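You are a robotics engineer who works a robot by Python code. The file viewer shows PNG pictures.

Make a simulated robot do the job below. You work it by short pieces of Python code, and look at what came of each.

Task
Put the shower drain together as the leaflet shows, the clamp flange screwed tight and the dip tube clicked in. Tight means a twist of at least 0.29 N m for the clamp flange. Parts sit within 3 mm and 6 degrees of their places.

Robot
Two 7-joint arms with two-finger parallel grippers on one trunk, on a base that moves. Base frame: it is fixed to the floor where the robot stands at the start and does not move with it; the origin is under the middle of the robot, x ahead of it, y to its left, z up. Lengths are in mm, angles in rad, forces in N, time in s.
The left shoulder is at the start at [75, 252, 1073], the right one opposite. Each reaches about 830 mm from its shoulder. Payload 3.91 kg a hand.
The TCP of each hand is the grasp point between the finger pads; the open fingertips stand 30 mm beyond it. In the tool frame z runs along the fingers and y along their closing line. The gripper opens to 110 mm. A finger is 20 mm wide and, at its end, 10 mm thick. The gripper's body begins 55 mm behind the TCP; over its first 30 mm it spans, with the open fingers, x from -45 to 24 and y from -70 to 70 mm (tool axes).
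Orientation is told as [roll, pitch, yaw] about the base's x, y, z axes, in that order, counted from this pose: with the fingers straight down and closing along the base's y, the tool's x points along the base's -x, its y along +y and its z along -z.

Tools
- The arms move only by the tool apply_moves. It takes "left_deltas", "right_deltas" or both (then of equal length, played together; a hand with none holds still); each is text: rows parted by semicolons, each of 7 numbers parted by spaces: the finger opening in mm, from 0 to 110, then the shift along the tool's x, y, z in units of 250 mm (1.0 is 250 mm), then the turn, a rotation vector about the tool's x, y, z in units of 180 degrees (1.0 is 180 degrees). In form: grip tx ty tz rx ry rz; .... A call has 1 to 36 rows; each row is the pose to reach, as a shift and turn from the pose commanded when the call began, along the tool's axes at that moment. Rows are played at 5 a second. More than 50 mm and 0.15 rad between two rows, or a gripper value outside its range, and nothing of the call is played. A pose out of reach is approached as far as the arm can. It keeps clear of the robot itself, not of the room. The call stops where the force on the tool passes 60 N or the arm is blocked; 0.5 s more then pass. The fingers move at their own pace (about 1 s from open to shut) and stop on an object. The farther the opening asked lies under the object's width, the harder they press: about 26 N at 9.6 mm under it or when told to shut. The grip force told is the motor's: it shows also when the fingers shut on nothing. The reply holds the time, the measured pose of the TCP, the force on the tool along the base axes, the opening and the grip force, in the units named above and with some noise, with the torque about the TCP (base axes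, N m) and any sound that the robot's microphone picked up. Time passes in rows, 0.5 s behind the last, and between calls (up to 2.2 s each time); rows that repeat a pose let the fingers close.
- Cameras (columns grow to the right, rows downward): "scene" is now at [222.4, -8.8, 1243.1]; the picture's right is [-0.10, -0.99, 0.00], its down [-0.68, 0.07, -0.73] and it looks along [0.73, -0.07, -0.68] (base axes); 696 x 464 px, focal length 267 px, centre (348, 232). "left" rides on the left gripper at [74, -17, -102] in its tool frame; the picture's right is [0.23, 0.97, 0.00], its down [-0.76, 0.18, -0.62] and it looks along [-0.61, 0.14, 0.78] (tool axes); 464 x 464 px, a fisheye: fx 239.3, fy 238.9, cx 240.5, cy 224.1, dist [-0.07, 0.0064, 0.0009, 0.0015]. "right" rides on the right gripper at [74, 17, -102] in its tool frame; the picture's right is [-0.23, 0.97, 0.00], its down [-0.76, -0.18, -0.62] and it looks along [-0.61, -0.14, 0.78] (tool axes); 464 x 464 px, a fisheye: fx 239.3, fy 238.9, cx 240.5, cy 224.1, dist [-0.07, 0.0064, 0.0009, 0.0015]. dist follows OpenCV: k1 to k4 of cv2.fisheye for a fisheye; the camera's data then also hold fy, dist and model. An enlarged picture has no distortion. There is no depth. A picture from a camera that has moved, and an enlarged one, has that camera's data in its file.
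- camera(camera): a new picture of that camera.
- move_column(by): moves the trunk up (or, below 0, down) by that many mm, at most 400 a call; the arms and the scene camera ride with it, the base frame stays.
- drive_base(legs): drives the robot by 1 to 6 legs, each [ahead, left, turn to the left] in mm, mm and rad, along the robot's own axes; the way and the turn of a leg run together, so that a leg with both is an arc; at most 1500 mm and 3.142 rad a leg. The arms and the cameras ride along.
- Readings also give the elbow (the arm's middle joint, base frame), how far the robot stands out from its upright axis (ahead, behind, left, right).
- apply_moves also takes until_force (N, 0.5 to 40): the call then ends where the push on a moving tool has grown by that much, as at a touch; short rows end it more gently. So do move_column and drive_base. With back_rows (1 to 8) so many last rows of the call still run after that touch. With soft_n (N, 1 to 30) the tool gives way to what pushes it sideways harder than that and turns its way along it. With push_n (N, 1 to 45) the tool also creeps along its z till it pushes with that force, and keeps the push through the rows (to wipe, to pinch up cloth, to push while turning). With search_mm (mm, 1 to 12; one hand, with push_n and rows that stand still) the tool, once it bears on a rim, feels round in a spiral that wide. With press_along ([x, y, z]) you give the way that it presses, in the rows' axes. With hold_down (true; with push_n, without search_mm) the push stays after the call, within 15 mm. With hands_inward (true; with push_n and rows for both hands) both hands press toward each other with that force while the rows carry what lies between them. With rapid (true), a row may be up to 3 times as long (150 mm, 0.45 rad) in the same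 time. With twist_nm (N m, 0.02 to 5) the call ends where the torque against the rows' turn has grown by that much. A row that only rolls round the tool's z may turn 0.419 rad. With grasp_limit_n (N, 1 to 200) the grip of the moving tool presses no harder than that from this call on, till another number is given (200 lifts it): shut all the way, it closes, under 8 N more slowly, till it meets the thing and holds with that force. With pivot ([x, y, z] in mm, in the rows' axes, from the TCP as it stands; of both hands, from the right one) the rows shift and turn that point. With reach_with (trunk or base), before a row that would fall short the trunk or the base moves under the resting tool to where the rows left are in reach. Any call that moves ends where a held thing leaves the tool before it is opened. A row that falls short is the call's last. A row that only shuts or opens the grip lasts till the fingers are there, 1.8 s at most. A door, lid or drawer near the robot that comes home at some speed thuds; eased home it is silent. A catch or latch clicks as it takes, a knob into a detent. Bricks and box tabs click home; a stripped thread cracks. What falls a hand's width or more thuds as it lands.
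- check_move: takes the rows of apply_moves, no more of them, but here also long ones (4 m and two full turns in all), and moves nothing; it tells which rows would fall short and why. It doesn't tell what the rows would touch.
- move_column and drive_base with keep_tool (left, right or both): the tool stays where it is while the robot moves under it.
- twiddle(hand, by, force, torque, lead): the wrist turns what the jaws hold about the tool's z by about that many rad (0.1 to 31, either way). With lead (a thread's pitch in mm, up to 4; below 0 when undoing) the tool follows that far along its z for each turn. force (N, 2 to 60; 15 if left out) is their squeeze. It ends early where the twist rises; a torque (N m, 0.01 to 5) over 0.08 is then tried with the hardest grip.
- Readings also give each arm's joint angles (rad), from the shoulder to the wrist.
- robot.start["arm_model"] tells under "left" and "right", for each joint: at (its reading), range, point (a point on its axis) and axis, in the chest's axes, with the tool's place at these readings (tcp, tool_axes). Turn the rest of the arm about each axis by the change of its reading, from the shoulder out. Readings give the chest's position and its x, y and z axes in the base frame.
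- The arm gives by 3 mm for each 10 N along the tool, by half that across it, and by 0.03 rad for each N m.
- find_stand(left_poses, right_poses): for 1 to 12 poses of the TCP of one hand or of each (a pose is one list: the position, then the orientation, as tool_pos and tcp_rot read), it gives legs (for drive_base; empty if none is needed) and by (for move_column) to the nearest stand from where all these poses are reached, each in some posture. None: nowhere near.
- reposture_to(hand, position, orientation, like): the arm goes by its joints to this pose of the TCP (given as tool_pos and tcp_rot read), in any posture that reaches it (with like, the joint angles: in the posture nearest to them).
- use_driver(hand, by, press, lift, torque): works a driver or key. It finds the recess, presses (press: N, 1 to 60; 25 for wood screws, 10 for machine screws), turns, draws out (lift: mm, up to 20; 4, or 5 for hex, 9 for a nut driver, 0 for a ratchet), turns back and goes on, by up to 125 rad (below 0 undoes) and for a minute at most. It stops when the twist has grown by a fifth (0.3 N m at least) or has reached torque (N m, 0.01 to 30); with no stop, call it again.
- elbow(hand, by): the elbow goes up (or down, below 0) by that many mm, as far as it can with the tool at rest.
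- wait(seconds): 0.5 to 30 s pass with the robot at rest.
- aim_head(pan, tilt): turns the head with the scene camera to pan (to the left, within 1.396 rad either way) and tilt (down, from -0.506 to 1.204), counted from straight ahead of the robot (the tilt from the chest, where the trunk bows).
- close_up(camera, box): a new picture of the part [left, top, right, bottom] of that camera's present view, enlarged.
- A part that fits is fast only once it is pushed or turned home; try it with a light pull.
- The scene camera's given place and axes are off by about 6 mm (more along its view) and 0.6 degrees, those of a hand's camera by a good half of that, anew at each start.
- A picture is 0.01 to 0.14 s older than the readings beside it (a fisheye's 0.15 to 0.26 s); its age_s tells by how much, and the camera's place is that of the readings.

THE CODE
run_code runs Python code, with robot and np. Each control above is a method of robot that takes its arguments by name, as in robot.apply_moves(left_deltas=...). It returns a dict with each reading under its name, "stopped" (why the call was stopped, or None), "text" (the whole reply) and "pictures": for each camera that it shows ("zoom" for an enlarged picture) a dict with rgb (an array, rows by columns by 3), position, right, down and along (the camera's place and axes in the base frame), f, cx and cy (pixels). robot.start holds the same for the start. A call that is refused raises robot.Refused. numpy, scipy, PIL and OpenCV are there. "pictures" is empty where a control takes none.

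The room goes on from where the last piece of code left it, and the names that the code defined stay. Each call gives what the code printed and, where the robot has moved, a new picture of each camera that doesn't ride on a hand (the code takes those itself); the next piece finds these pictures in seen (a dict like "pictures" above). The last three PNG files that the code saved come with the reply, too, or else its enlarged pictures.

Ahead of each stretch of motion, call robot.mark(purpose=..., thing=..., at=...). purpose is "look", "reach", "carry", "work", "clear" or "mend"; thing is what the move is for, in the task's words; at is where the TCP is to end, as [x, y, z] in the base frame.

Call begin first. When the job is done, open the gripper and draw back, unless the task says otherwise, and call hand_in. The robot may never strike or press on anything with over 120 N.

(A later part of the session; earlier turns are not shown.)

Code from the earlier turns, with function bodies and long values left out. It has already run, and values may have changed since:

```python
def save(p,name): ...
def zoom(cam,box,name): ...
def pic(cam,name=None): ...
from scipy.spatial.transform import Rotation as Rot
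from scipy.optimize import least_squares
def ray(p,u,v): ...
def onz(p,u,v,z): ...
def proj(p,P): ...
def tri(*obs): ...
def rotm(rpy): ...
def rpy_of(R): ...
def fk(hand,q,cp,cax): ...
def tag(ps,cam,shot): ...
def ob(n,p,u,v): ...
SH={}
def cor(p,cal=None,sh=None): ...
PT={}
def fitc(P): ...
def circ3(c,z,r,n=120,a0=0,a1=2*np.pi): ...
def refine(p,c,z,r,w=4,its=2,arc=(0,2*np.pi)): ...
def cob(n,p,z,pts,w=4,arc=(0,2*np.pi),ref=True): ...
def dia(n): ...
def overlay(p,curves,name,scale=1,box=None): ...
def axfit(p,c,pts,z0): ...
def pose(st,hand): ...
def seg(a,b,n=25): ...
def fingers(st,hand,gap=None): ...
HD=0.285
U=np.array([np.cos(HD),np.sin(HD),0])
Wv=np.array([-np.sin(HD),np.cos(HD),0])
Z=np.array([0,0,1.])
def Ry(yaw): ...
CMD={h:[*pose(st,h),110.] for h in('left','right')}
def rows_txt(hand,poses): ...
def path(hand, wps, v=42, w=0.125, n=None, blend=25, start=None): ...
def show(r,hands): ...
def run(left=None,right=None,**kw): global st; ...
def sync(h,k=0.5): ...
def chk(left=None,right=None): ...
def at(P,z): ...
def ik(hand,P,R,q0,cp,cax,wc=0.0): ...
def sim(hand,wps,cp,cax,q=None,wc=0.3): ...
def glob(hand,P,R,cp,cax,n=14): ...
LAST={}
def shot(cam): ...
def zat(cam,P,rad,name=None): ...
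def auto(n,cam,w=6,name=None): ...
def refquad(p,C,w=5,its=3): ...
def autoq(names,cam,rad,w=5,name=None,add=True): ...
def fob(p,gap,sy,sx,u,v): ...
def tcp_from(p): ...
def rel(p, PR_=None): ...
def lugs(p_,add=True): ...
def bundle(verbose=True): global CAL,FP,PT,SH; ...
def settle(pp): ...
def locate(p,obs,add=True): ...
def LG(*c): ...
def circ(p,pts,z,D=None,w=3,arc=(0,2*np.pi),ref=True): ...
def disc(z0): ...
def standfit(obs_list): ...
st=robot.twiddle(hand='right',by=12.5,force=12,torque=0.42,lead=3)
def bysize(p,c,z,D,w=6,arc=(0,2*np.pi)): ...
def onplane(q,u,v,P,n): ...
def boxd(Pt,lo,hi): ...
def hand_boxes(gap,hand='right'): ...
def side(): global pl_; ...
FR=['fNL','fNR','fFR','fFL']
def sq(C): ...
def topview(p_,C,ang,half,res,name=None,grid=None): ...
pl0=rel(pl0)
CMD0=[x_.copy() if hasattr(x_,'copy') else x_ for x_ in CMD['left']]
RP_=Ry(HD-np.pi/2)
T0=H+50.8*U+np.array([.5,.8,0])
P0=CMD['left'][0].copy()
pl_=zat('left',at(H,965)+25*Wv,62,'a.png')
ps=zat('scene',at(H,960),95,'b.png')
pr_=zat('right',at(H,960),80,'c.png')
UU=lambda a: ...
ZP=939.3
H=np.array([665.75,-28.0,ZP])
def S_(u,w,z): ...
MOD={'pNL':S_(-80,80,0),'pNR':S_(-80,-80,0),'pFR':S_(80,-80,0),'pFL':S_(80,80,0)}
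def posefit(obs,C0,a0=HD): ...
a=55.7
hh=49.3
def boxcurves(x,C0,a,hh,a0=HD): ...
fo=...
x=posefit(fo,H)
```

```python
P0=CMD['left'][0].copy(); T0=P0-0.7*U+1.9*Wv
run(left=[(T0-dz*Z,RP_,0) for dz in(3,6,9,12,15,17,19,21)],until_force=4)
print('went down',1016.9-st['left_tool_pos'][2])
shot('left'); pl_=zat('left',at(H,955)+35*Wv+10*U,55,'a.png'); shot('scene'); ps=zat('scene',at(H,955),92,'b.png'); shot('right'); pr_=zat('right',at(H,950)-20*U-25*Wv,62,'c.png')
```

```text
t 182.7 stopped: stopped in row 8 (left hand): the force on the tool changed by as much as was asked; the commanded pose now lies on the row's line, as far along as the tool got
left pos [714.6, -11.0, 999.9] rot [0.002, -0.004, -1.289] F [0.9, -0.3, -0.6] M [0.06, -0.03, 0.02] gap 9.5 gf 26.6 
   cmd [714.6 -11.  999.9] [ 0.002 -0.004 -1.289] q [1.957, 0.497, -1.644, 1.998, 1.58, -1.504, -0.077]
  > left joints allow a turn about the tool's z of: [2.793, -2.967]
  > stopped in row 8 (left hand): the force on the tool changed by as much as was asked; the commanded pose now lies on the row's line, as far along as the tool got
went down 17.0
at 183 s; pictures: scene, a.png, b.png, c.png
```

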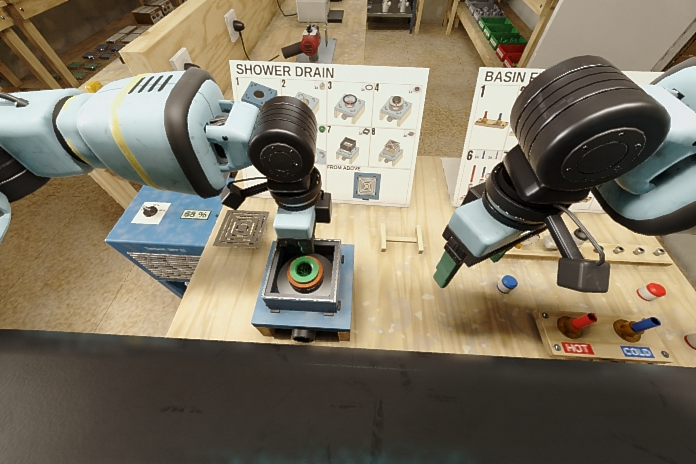

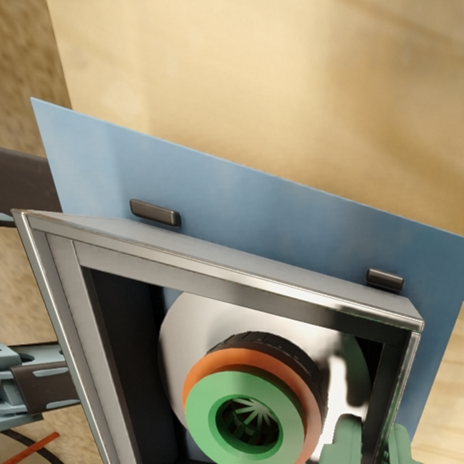

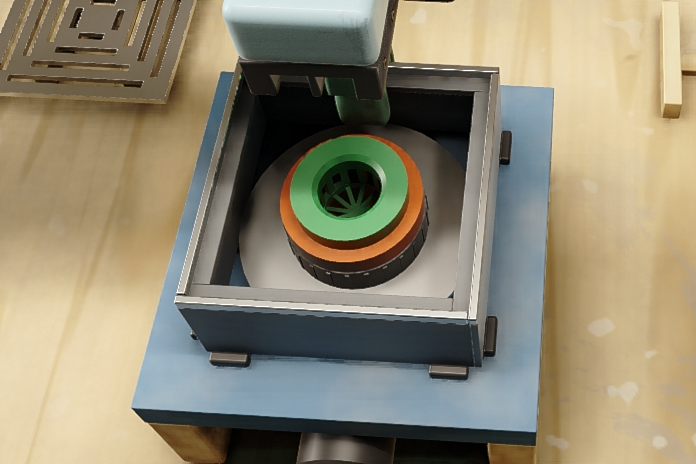

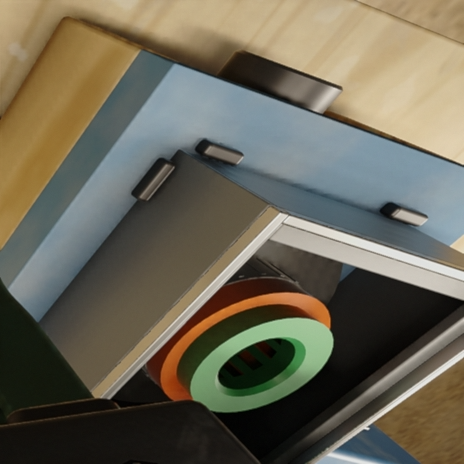

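```python
PT['gNL']=PT['gNR']+PT['gFL']-PT['gFR']; GR=['gNL','gNR','gFR','gFL']
SH[LAST['scene']['shot']]=SH['S25']; psg=zat('scene',np.mean([PT[n] for n in GR],0),78,'b.png'); C,es=refquad(psg,[PT[n] for n in GR],6); print(sq(C),es,sq([PT[n] for n in GR]))
Cg,ag,_,_=sq([PT[n] for n in GR]); assert np.linalg.norm(sq(C)[0]-Cg)<4
P0=at(T0,999.7); CMD['left']=[P0,RP_,0.]; RG=Ry(ag-np.pi/2)
robot.mark(purpose='clear',thing='frame',at=list(at(P0,1040)))
run(left=[(P0,RP_,16)])
robot.mark(purpose='reach',thing='grate',at=list(at(Cg,904.5)))
run(left=settle(settle(path('left',[(at(P0,1028),None,16),(at(P0,1048),None,18),(at(Cg,1030)-30*Wv,RG,110),(at(Cg,970),None,110),(at(Cg,920),None,110)],v=34,blend=18))))
shot('left'); pl_=zat('left',Cg,72,'a.png'); print(tcp_from(pl_)[0],rpy_of(tcp_from(pl_)[1]))
topview(rel(pl_),Cg,ag,65,.2,'c.png',[51.3]);
```

```text
(array([760.079, 187.356, 877.573]), np.float64(0.28576181578901827), np.float64(102.78697665092214), np.float64(104.75918729862327)) [0.15 0.02 0.02 0.02] (array([759.611, 187.587, 877.573]), np.float64(0.2827015517367879), np.float64(102.42991975747773), np.float64(102.69283981797126))
t 183.2 stopped: None
left pos [714.6, -11.1, 999.9] rot [0.003, -0.003, -1.29] F [0.2, -0.4, -0.6] M [0.0, 0.04, -0.03] gap 15.5 gf 0.0 
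   cmd [713.8 -11.3 999.7] [ 0.     0.    -1.286] q [1.957, 0.497, -1.644, 1.998, 1.58, -1.504, -0.077]
  > left_mean force: [0.08, -0.36, 0.01]
  > right_mean force: [0.04, 0.17, -0.17]
  > left joints allow a turn about the tool's z of: [2.793, -2.967]
t 186.5 stopped: None
left pos [759.5, 185.8, 918.7] rot [-0.002, -0.003, -1.288] F [0.8, -0.3, -0.2] M [0.02, -0.02, 0.02] gap 109.6 gf 0.1 
   cmd [759.6 187.6 920. ] [ 0.     0.    -1.288] q [1.81, 0.819, -1.689, 1.7, 1.478, -1.386, -0.684]
  > left_mean force: [0.0, -0.02, 0.16]
  > right_mean force: [0.2, -0.03, -0.16]
  > left joints allow a turn about the tool's z of: [2.269, -3.665]
[757.376 184.301 919.44 ] [-0.004 -0.001 -1.288]
at 187 s; pictures: scene, b.png, a.png, c.png
```

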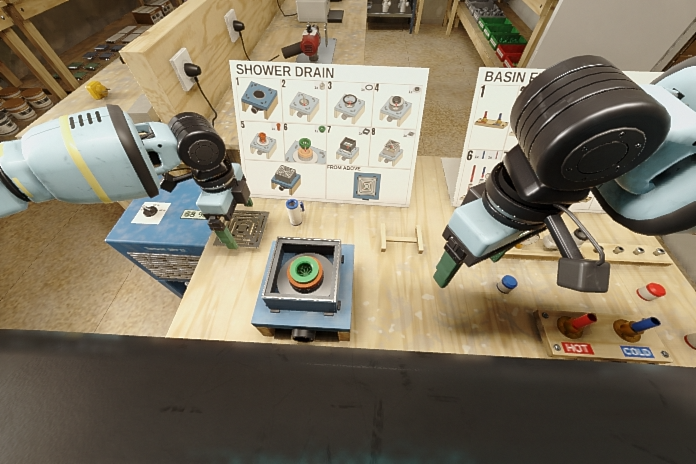

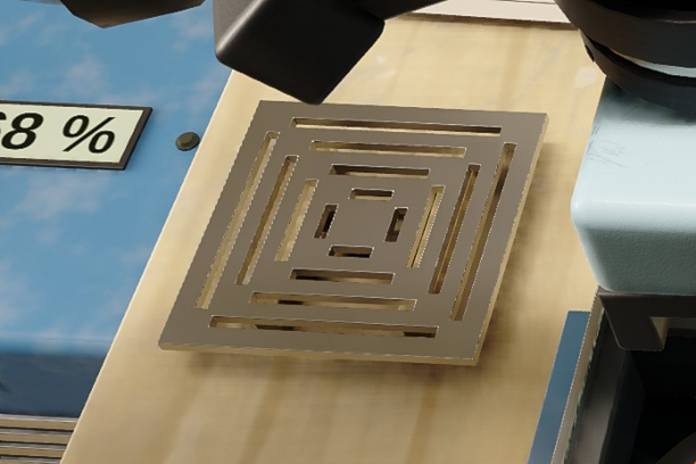

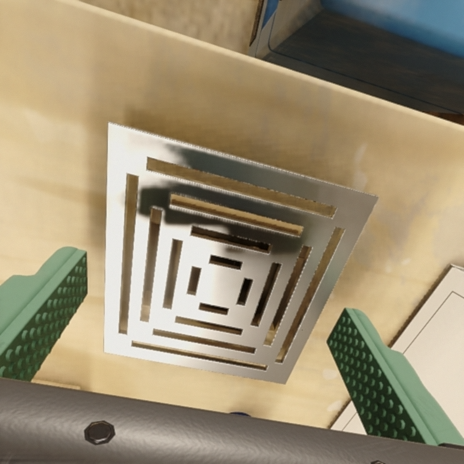

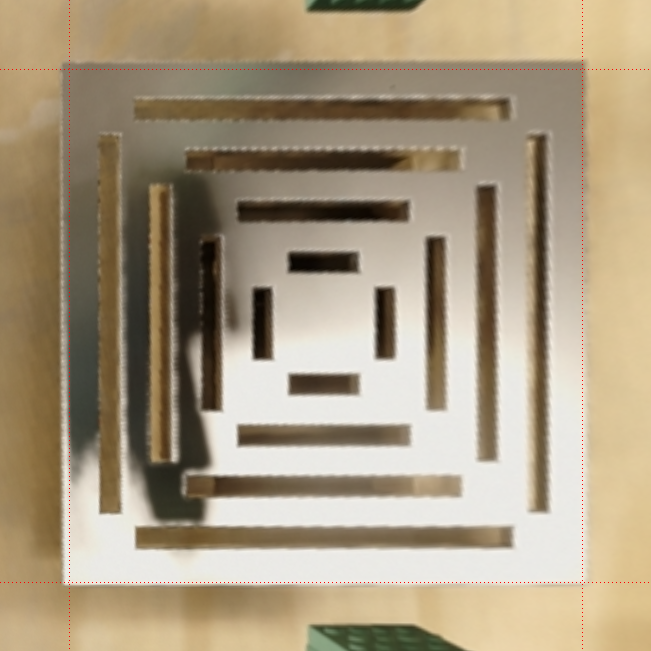

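```python
q=rel(pl_); C,es=refquad(q,[onz(cor(q),u,v,Cg[2]) for u,v in[(108,122),(104,351),(286,384),(378,196)]],3); print(sq(C),es); Crel=sq(C)
o=cor(q)['position']
for D in(102.5,103,103.5): print(D,o+(Crel[0]-o)*D/Crel[2])
shot('scene'); ps=zat('scene',at(H,970),92,'a.png')
z1=zat('scene',PT['gNR']+8*U+8*Wv,22,'b.png'); shot('right'); pr_=zat('right',at(H,975)-10*U,75,'c.png')
```

```text
(array([759.923, 188.079, 877.573]), np.float64(0.2874014613147191), np.float64(104.52736886996283), np.float64(105.12647732266468)) [0.07 0.17 0.12 0.04]
102.5 [759.244 189.274 880.293]
103 [759.412 188.979 879.622]
103.5 [759.579 188.684 878.951]
at 187 s; pictures: a.png, b.png, c.png
```

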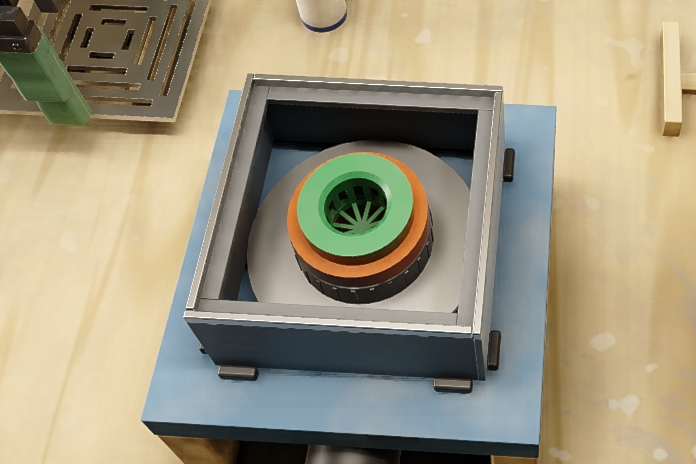

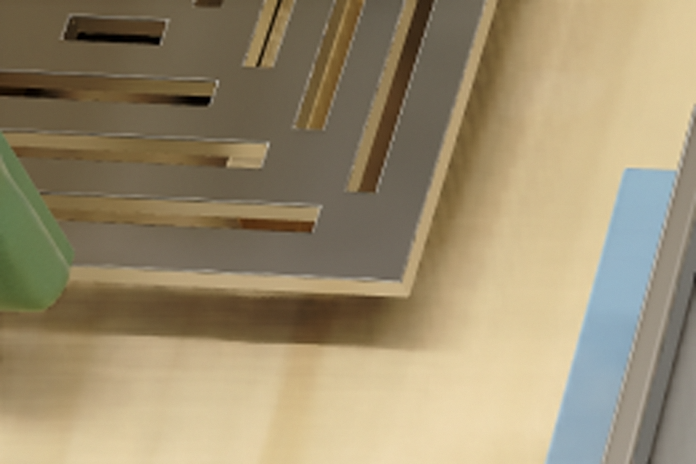

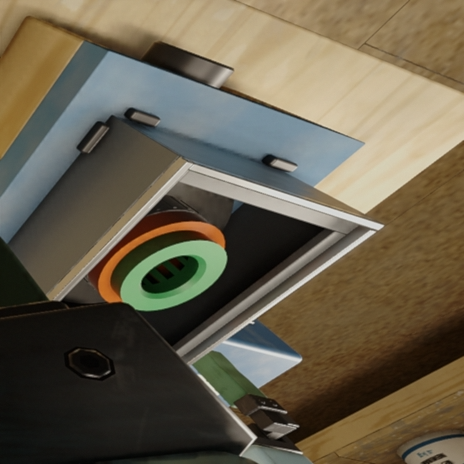

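```python
locate(ps,{**LG(None,(237,371),(452,384),(494,349),(509,164)),'pNL':(141,420),'pNR':(540,443),'pFR':(556,106),'pFL':(229,90)},add=False)
locate(pr_,{**LG(None,(283,164),(145,118),(95,139)),'pNL':(366,143),'pNR':(109,51)},add=False)
q=cor(z1); A=onz(q,402,280,877.8); o,d=ray(q,408,296); t=((A-o)[:2]@d[:2])/(d[:2]@d[:2]); print('thick',877.8-(o+t*d)[2])
fo=[(ps,(-a,a,hh),(183,315)),(ps,(-a,-a,hh),(481,334)),(ps,(a,-a,hh),(503,86)),(ps,(a,a,hh),(248,73)),(ps,(-a,-a,0),(485,380)),(pr_,(-a,-a,hh),(186,162)),(pr_,(-a,a,hh),(385,226)),(pr_,(-a,-a,0),(111,115))]
xf=posefit(fo,H)
topview(ps,at(H,ZP+hh+xf[2]),HD,65,.15,'a.png',[55.5,52.5]); topview(pr_,at(H,ZP+hh+xf[2]),HD,65,.15,'b.png',[55.5,52.5])
topview(psg,at(Cg,877.8),0.286,65,.15,'c.png',[51.5]);
```

```text
S27 shift [ 0.3 -0.  -2.7] rms 0.34 
R30 shift [-2.7 -1.5  0.5] rms 0.29 tcp [ 717.1 -261.8 1069.4] [-0.     0.     0.785]
thick 3.9099995597603083
dU,dW,dZ [ 0.2  -0.73  0.94] rot deg (U,W,Z) [ 0.52  0.23 -0.06] res [0.9 0.2 0.5 0.2 0.6 0.4 0.3 1.1]
at 187 s; pictures: a.png, b.png, c.png
```

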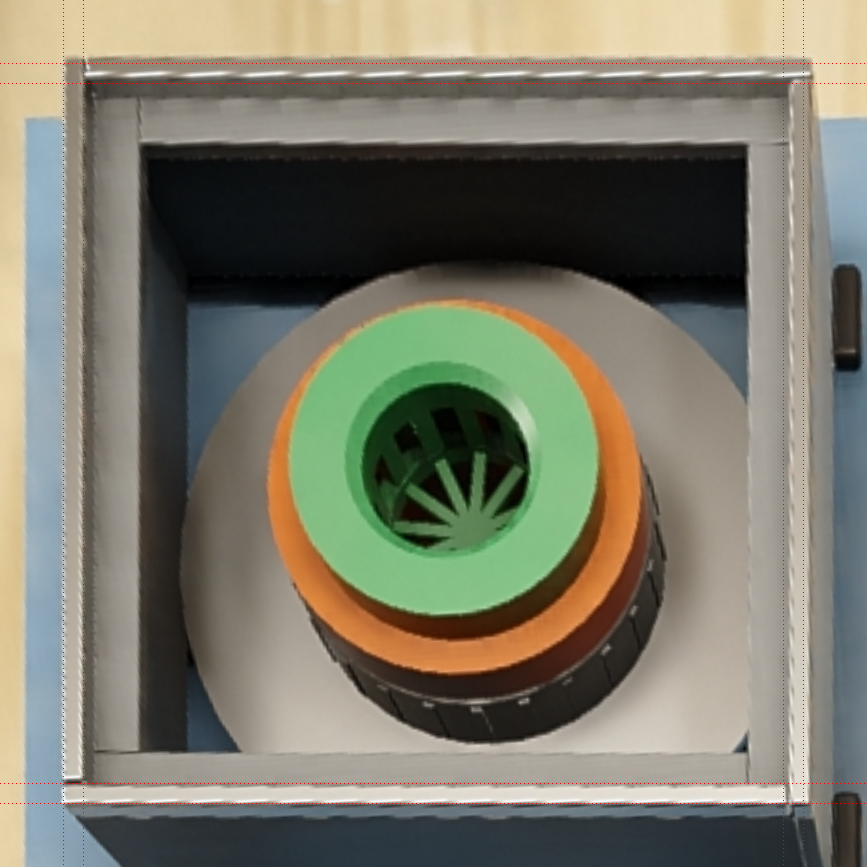

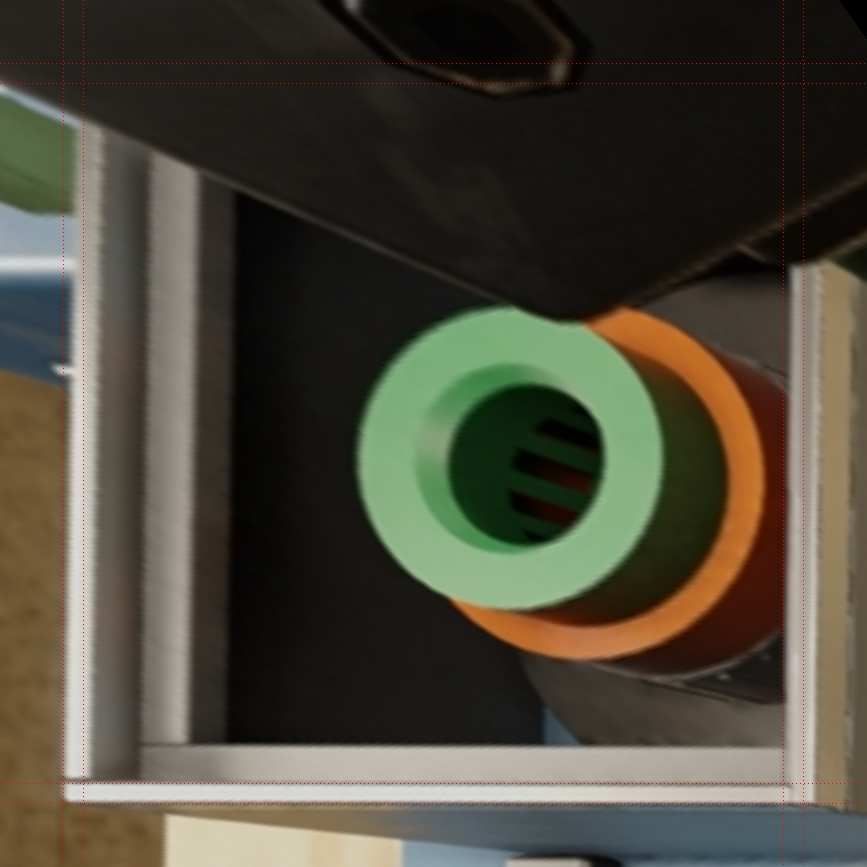

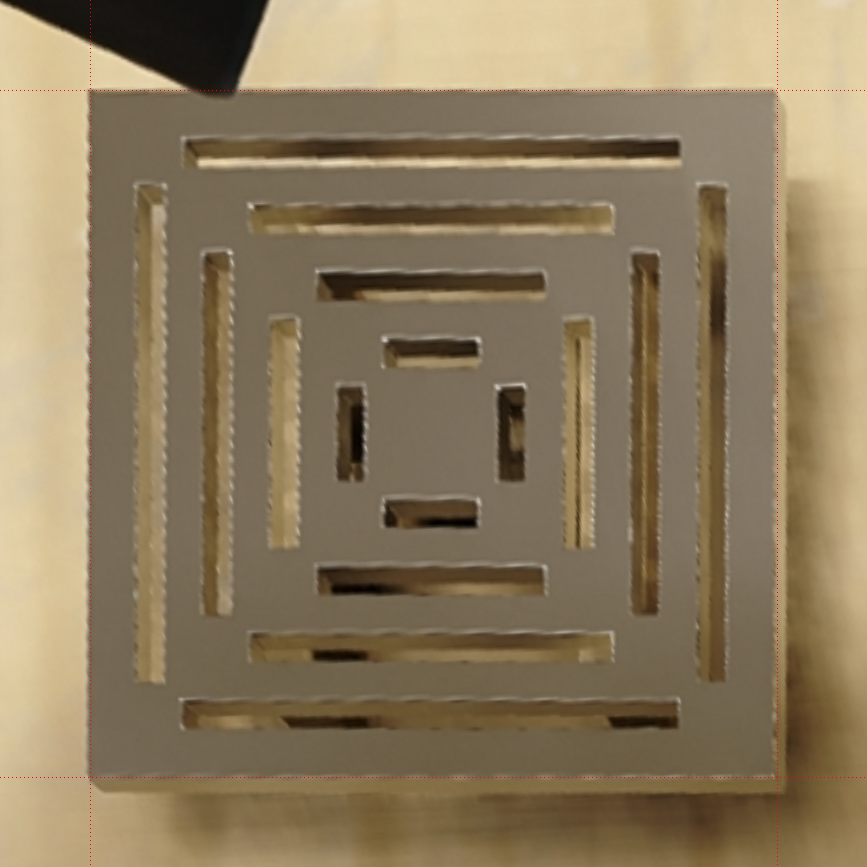

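```python
Gc=np.array([759.5,188.8,0]); RG=Ry(0.286-np.pi/2)
run(left=[(at(Gc,z),RG,110) for z in(915,909.5,906)],until_force=3)
assert not st['stopped']
run(left=[(at(Gc,906),RG,90)],grasp_limit_n=16)
shot('left'); pl_=zat('left',Cg,66,'a.png'); q=rel(pl_); topview(q,at(Gc,879.3),0.286,65,.15,'c.png',[51.5])
shot('scene'); z1=zat('scene',Cg-52*U,25,'b.png')
Cq=[at(Gc,879.3)+51.5*(i*U+j*Wv) for i,j in((-1,1),(-1,-1),(1,-1),(1,1))]; C,es=refquad(q,Cq,4); print(sq(C),es)
```

```text
t 187.5 stopped: None
left pos [759.5, 187.7, 906.8] rot [-0.002, -0.003, -1.288] F [0.3, 0.3, 0.3] M [0.0, 0.02, -0.04] gap 109.6 gf 0.1 
   cmd [759.5 188.8 906. ] [ 0.     0.    -1.285] q [1.784, 0.813, -1.696, 1.686, 1.459, -1.363, -0.688]
  > left joints allow a turn about the tool's z of: [2.269, -3.665]
t 188.2 stopped: None
left pos [759.6, 187.8, 906.7] rot [-0.002, -0.004, -1.281] F [0.5, 0.5, 0.3] M [-0.02, -0.03, -0.01] gap 102.8 gf 15.3 
   cmd [759.5 188.8 906. ] [ 0.     0.    -1.285] q [1.784, 0.813, -1.695, 1.686, 1.459, -1.363, -0.681]
  > left_mean force: [-0.3, -0.05, -0.07]
  > right_mean force: [-0.18, -0.17, 0.02]
  > left joints allow a turn about the tool's z of: [2.269, -3.665]
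(array([759.667, 188.895, 879.3  ]), np.float64(0.28394625184955835), np.float64(103.43595127096685), np.float64(103.98128135968169)) [0.02 0.16 0.11 0.06]
at 188 s; pictures: scene, a.png, c.png, b.png
```

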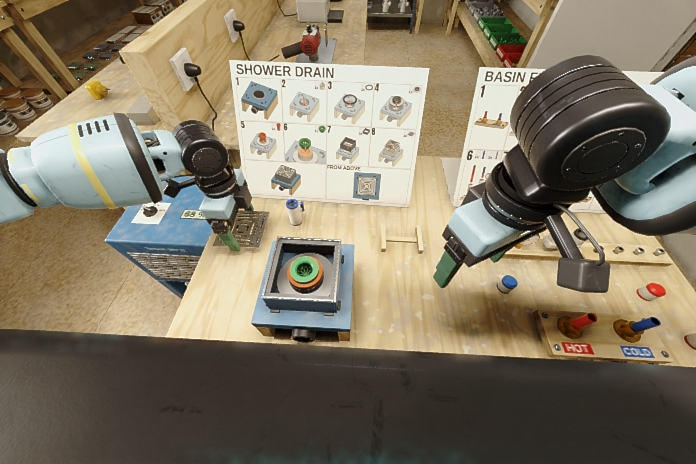

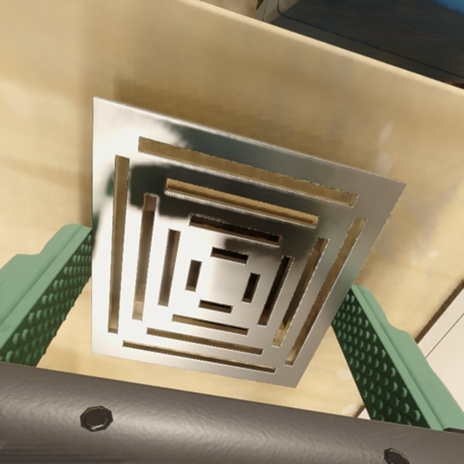

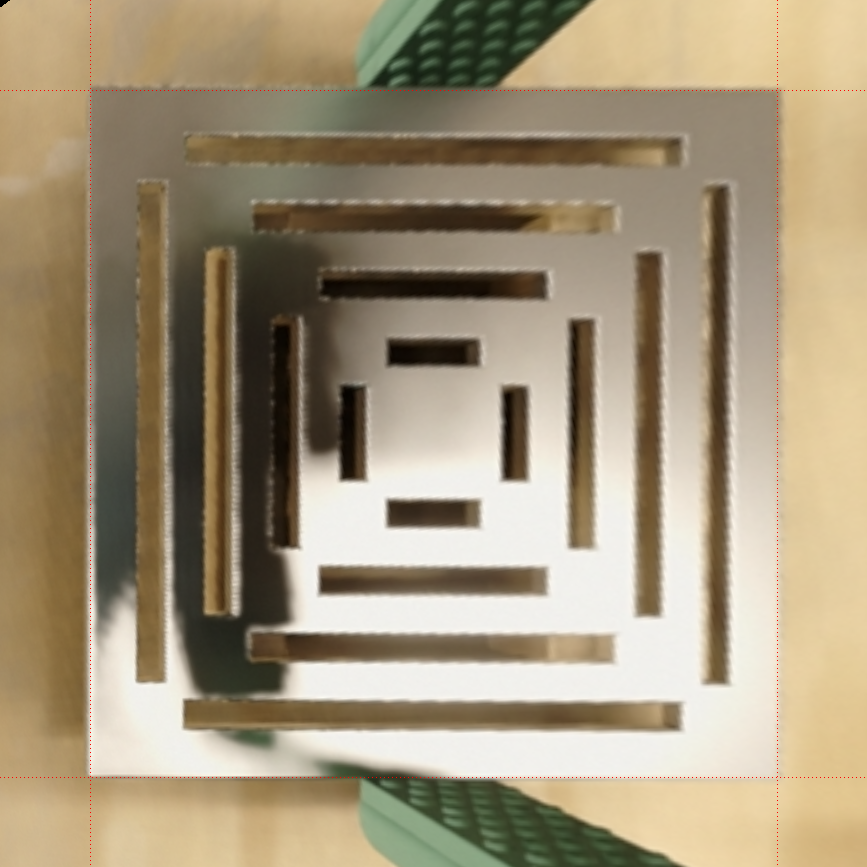

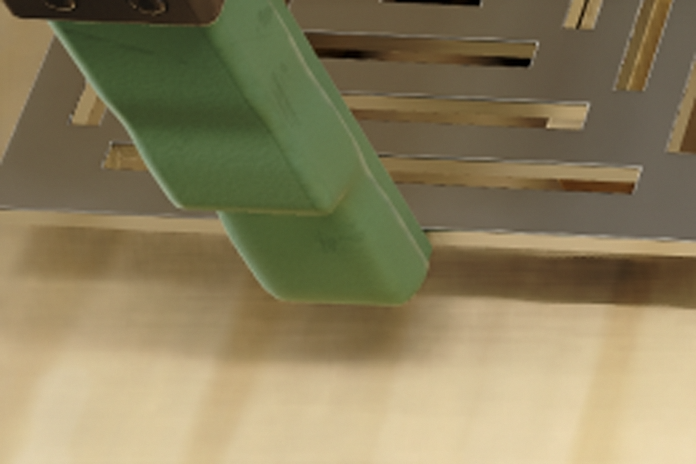

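```python
Hf=H+0.4*U-0.9*Wv; T0=Hf+np.array([-.4,1.0,0])
robot.mark(purpose='carry',thing='grate',at=list(at(Hf,1019)))
run(left=settle(settle(path('left',[(at(Gc,975),None,None),(at(Gc*.8+T0*.2,1046),None,None),(at(T0,1046),RP_,None),(at(T0,1025),RP_,None)],v=30,blend=16))))
shot('left'); pl_=zat('left',at(H,985),70,'a.png'); shot('scene'); ps=zat('scene',at(H,970),92,'b.png'); shot('right'); pr_=zat('right',at(H,975)-10*U,75,'c.png')
```

```text
t 191.7 stopped: None
left pos [667.0, -29.9, 1024.5] rot [-0.002, -0.004, -1.281] F [-0.3, -0.4, -2.3] M [-0.01, 0.01, -0.01] gap 102.8 gf 15.3 
   cmd [ 666.   -27.8 1025. ] [ 0.     0.    -1.286] q [1.993, 0.503, -1.6, 2.161, 1.637, -1.536, 0.087]
  > left_mean force: [0.26, 0.02, -2.95]
  > right_mean force: [-0.71, 0.18, 0.24]
  > left joints allow a turn about the tool's z of: [2.967, -2.967]
at 192 s; pictures: scene, a.png, b.png, c.png
```

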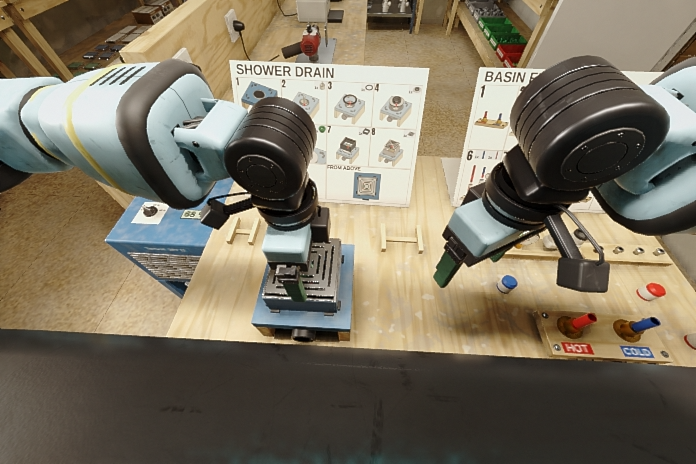

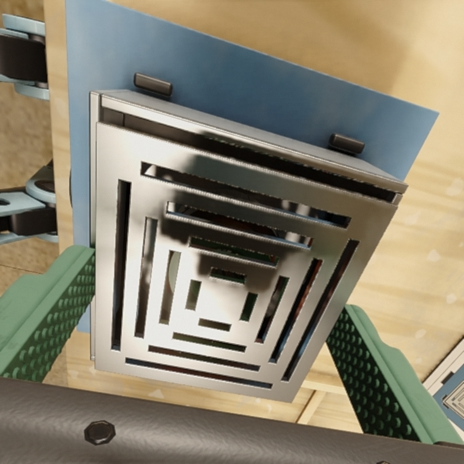

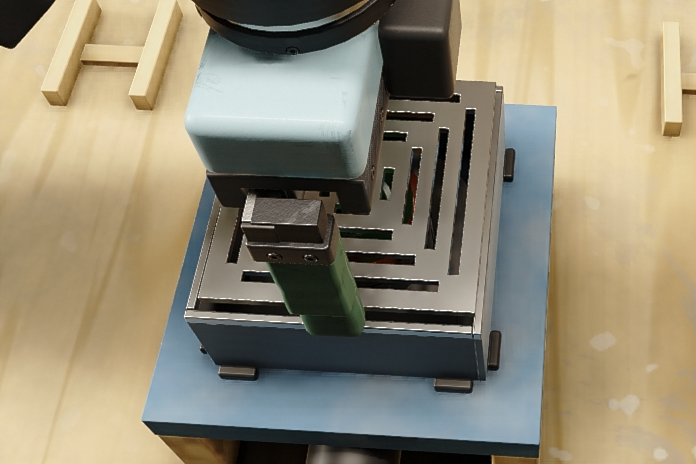

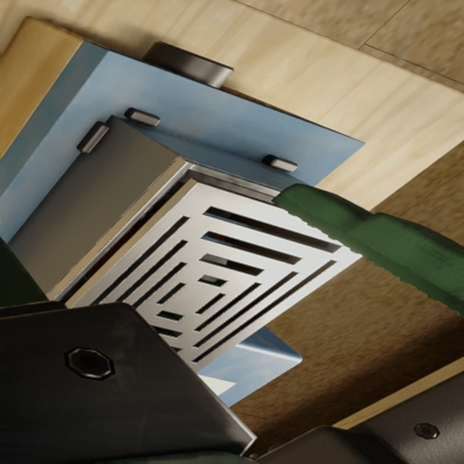

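```python
for n,(i,j) in zip(FR,((-1,1),(-1,-1),(1,-1),(1,1))): PT[n]=at(Hf,989.3)+55.9*(i*U+j*Wv)
locate(ps,{**LG(None,(237,371),(452,384),(494,349),(509,164)),'pNL':(141,420),'pNR':(540,443),'pFR':(556,106),'fNL':(183,315),'fNR':(481,334),'fFR':(503,86)},add=False)
locate(pr_,{**LG(None,(283,164),(145,118),(95,139)),'pNL':(366,143),'pNR':(109,51),'fNR':(186,162),'fNL':(385,226)},add=False)
locate(pl_,{'lug0':(154,85),'lug7':(348,143),'pFL':(440,112),'fNL':(90,92),'fFL':(408,186)},add=False)
g=51.5
go=[(ps,(-g,g,0),(197,297)),(ps,(-g,-g,0),(474,312)),(ps,(g,-g,0),(495,82)),(pr_,(-g,-g,0),(197,181)),(pl_,(-g,g,0),(97,122)),(pl_,(g,g,0),(397,207)),(pl_,(g,-g,0),(292,402)),(pl_,(-g,-g,0),(96,371))]
xg=posefit(go,at(Hf,989.3))
for p_,n in((ps,'a.png'),(pr_,'b.png'),(pl_,'c.png')): overlay(p_,boxcurves(xg,at(Hf,989.3),g,0)[:1]+boxcurves(np.zeros(6),at(Hf,989.3),55.9,0)[:1],n,2)
```

```text
S29 shift [ 0.2  0.4 -1.9] rms 0.41 
R31 shift [-1.9 -2.   1.3] rms 0.4 tcp [ 716.9 -261.1 1068.4] [-0.    -0.001  0.785]
L37 shift [ 2.5  0.5 -0.3] rms 0.33 tcp [ 666.8  -30.6 1024.7] [-0.004 -0.002 -1.282]
dU,dW,dZ [ 0.04 -1.94  8.96] rot deg (U,W,Z) [0.09 0.26 0.24] res [0.4 0.3 0.2 1.  0.5 0.2 0.3 1.1]
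at 192 s; pictures: a.png, b.png, c.png
```

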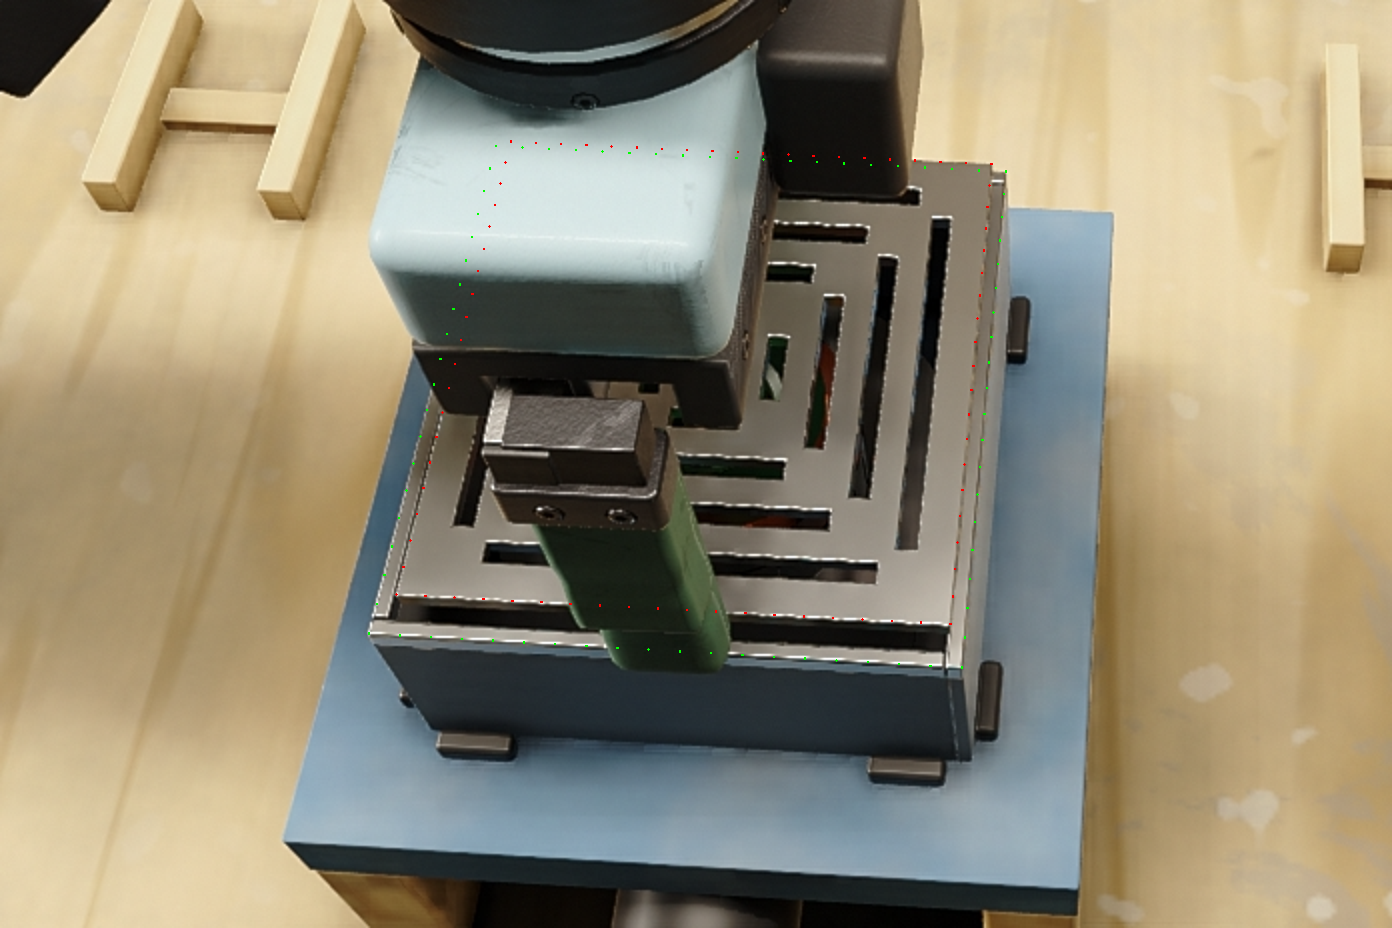

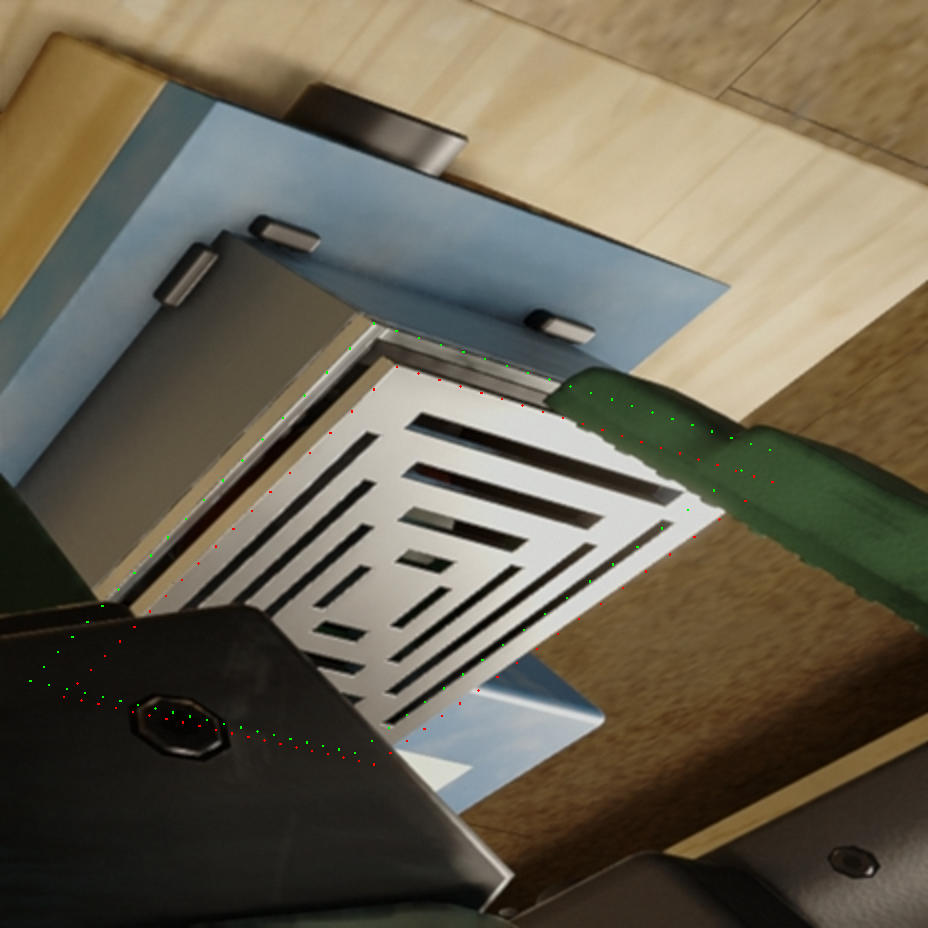

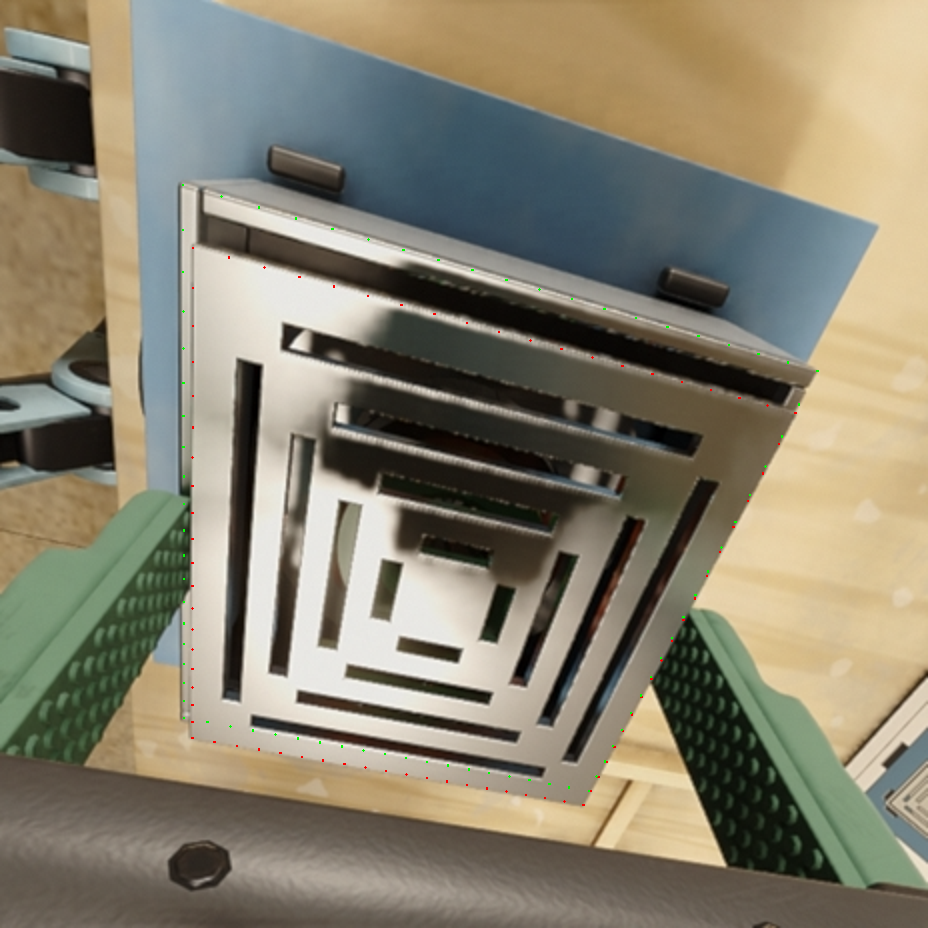

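```python
P0=CMD['left'][0].copy(); T0=P0+1.9*Wv; RP2=Ry(HD-np.pi/2-0.003)
run(left=[(T0-dz*Z,RP2,90) for dz in(1.5,3,4.5,6,7.2,8.4)],until_force=2.5)
shot('left'); pl_=zat('left',at(H,985),70,'a.png'); shot('scene'); ps=zat('scene',at(H,970),92,'b.png'); shot('right'); pr_=zat('right',at(H,975)-10*U,75,'c.png')
```

```text
t 193.2 stopped: stopped in row 5 (left hand): the force on the tool changed by as much as was asked; the commanded pose now lies on the row's line, as far along as the tool got
left pos [665.4, -26.8, 1021.9] rot [-0.003, -0.004, -1.289] F [0.0, -0.4, -1.8] M [-0.01, 0.0, 0.05] gap 102.8 gf 15.4 
   cmd [ 665.4  -26.8 1021.9] [-0.003 -0.004 -1.289] q [1.986, 0.511, -1.604, 2.166, 1.627, -1.534, 0.075]
  > left joints allow a turn about the tool's z of: [2.967, -2.967]
  > stopped in row 5 (left hand): the force on the tool changed by as much as was asked; the commanded pose now lies on the row's line, as far along as the tool got
at 193 s; pictures: scene, a.png, b.png, c.png
```

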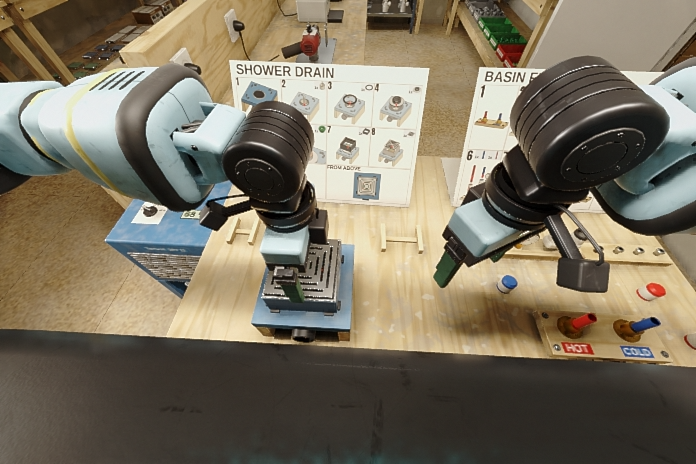

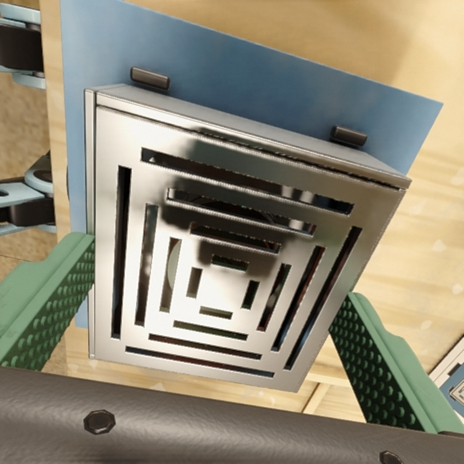

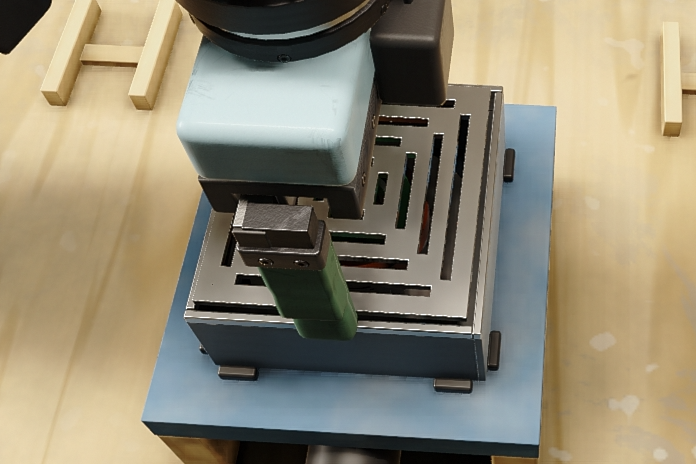

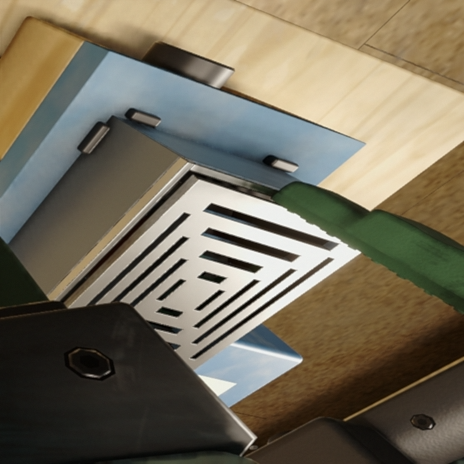

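```python
locate(ps,{**LG(None,(237,371),(452,384),(494,349),(509,164)),'pNL':(141,420),'pNR':(540,443),'pFR':(556,106),'fNL':(183,315),'fNR':(481,334),'fFR':(503,86)},add=False)
locate(pr_,{**LG(None,(283,164),(145,118),(95,139)),'pNL':(366,143),'pNR':(109,51),'fNR':(186,162),'fNL':(385,226)},add=False)
locate(pl_,{'lug0':(151,79),'lug7':(349,135),'pFL':(444,103),'fNL':(85,89),'fFL':(412,180),'fNR':(89,359)},add=False)
go=[(ps,(-g,g,0),(193,300)),(ps,(-g,-g,0),(466,317)),(ps,(g,-g,0),(489,86)),(pr_,(-g,-g,0),(200,178)),(pl_,(-g,g,0),(96,107)),(pl_,(g,g,0),(405,191)),(pl_,(g,-g,0),(298,393)),(pl_,(-g,-g,0),(95,360))]
xg=posefit(go,at(Hf,989.3))
for p_,n in((ps,'a.png'),(pr_,'b.png'),(pl_,'c.png')): overlay(p_,boxcurves(xg,at(Hf,989.3),g,0)[:1]+boxcurves(np.zeros(6),at(Hf,989.3),55.9,0)[:1],n,2)
```

```text
S30 shift [ 0.3  0.3 -2. ] rms 0.41 
R32 shift [-1.9 -2.   1.2] rms 0.4 tcp [ 716.9 -261.  1068.4] [-0.    -0.     0.785]
L38 shift [2.3 0.6 1.5] rms 0.48 tcp [ 666.1  -28.2 1020.3] [-0.001  0.    -1.292]
dU,dW,dZ [0.09 1.21 5.75] rot deg (U,W,Z) [-0.23 -0.51 -0.05] res [0.3 0.5 0.4 1.1 0.3 0.4 1.4 0.8]
at 193 s; pictures: a.png, b.png, c.png
```

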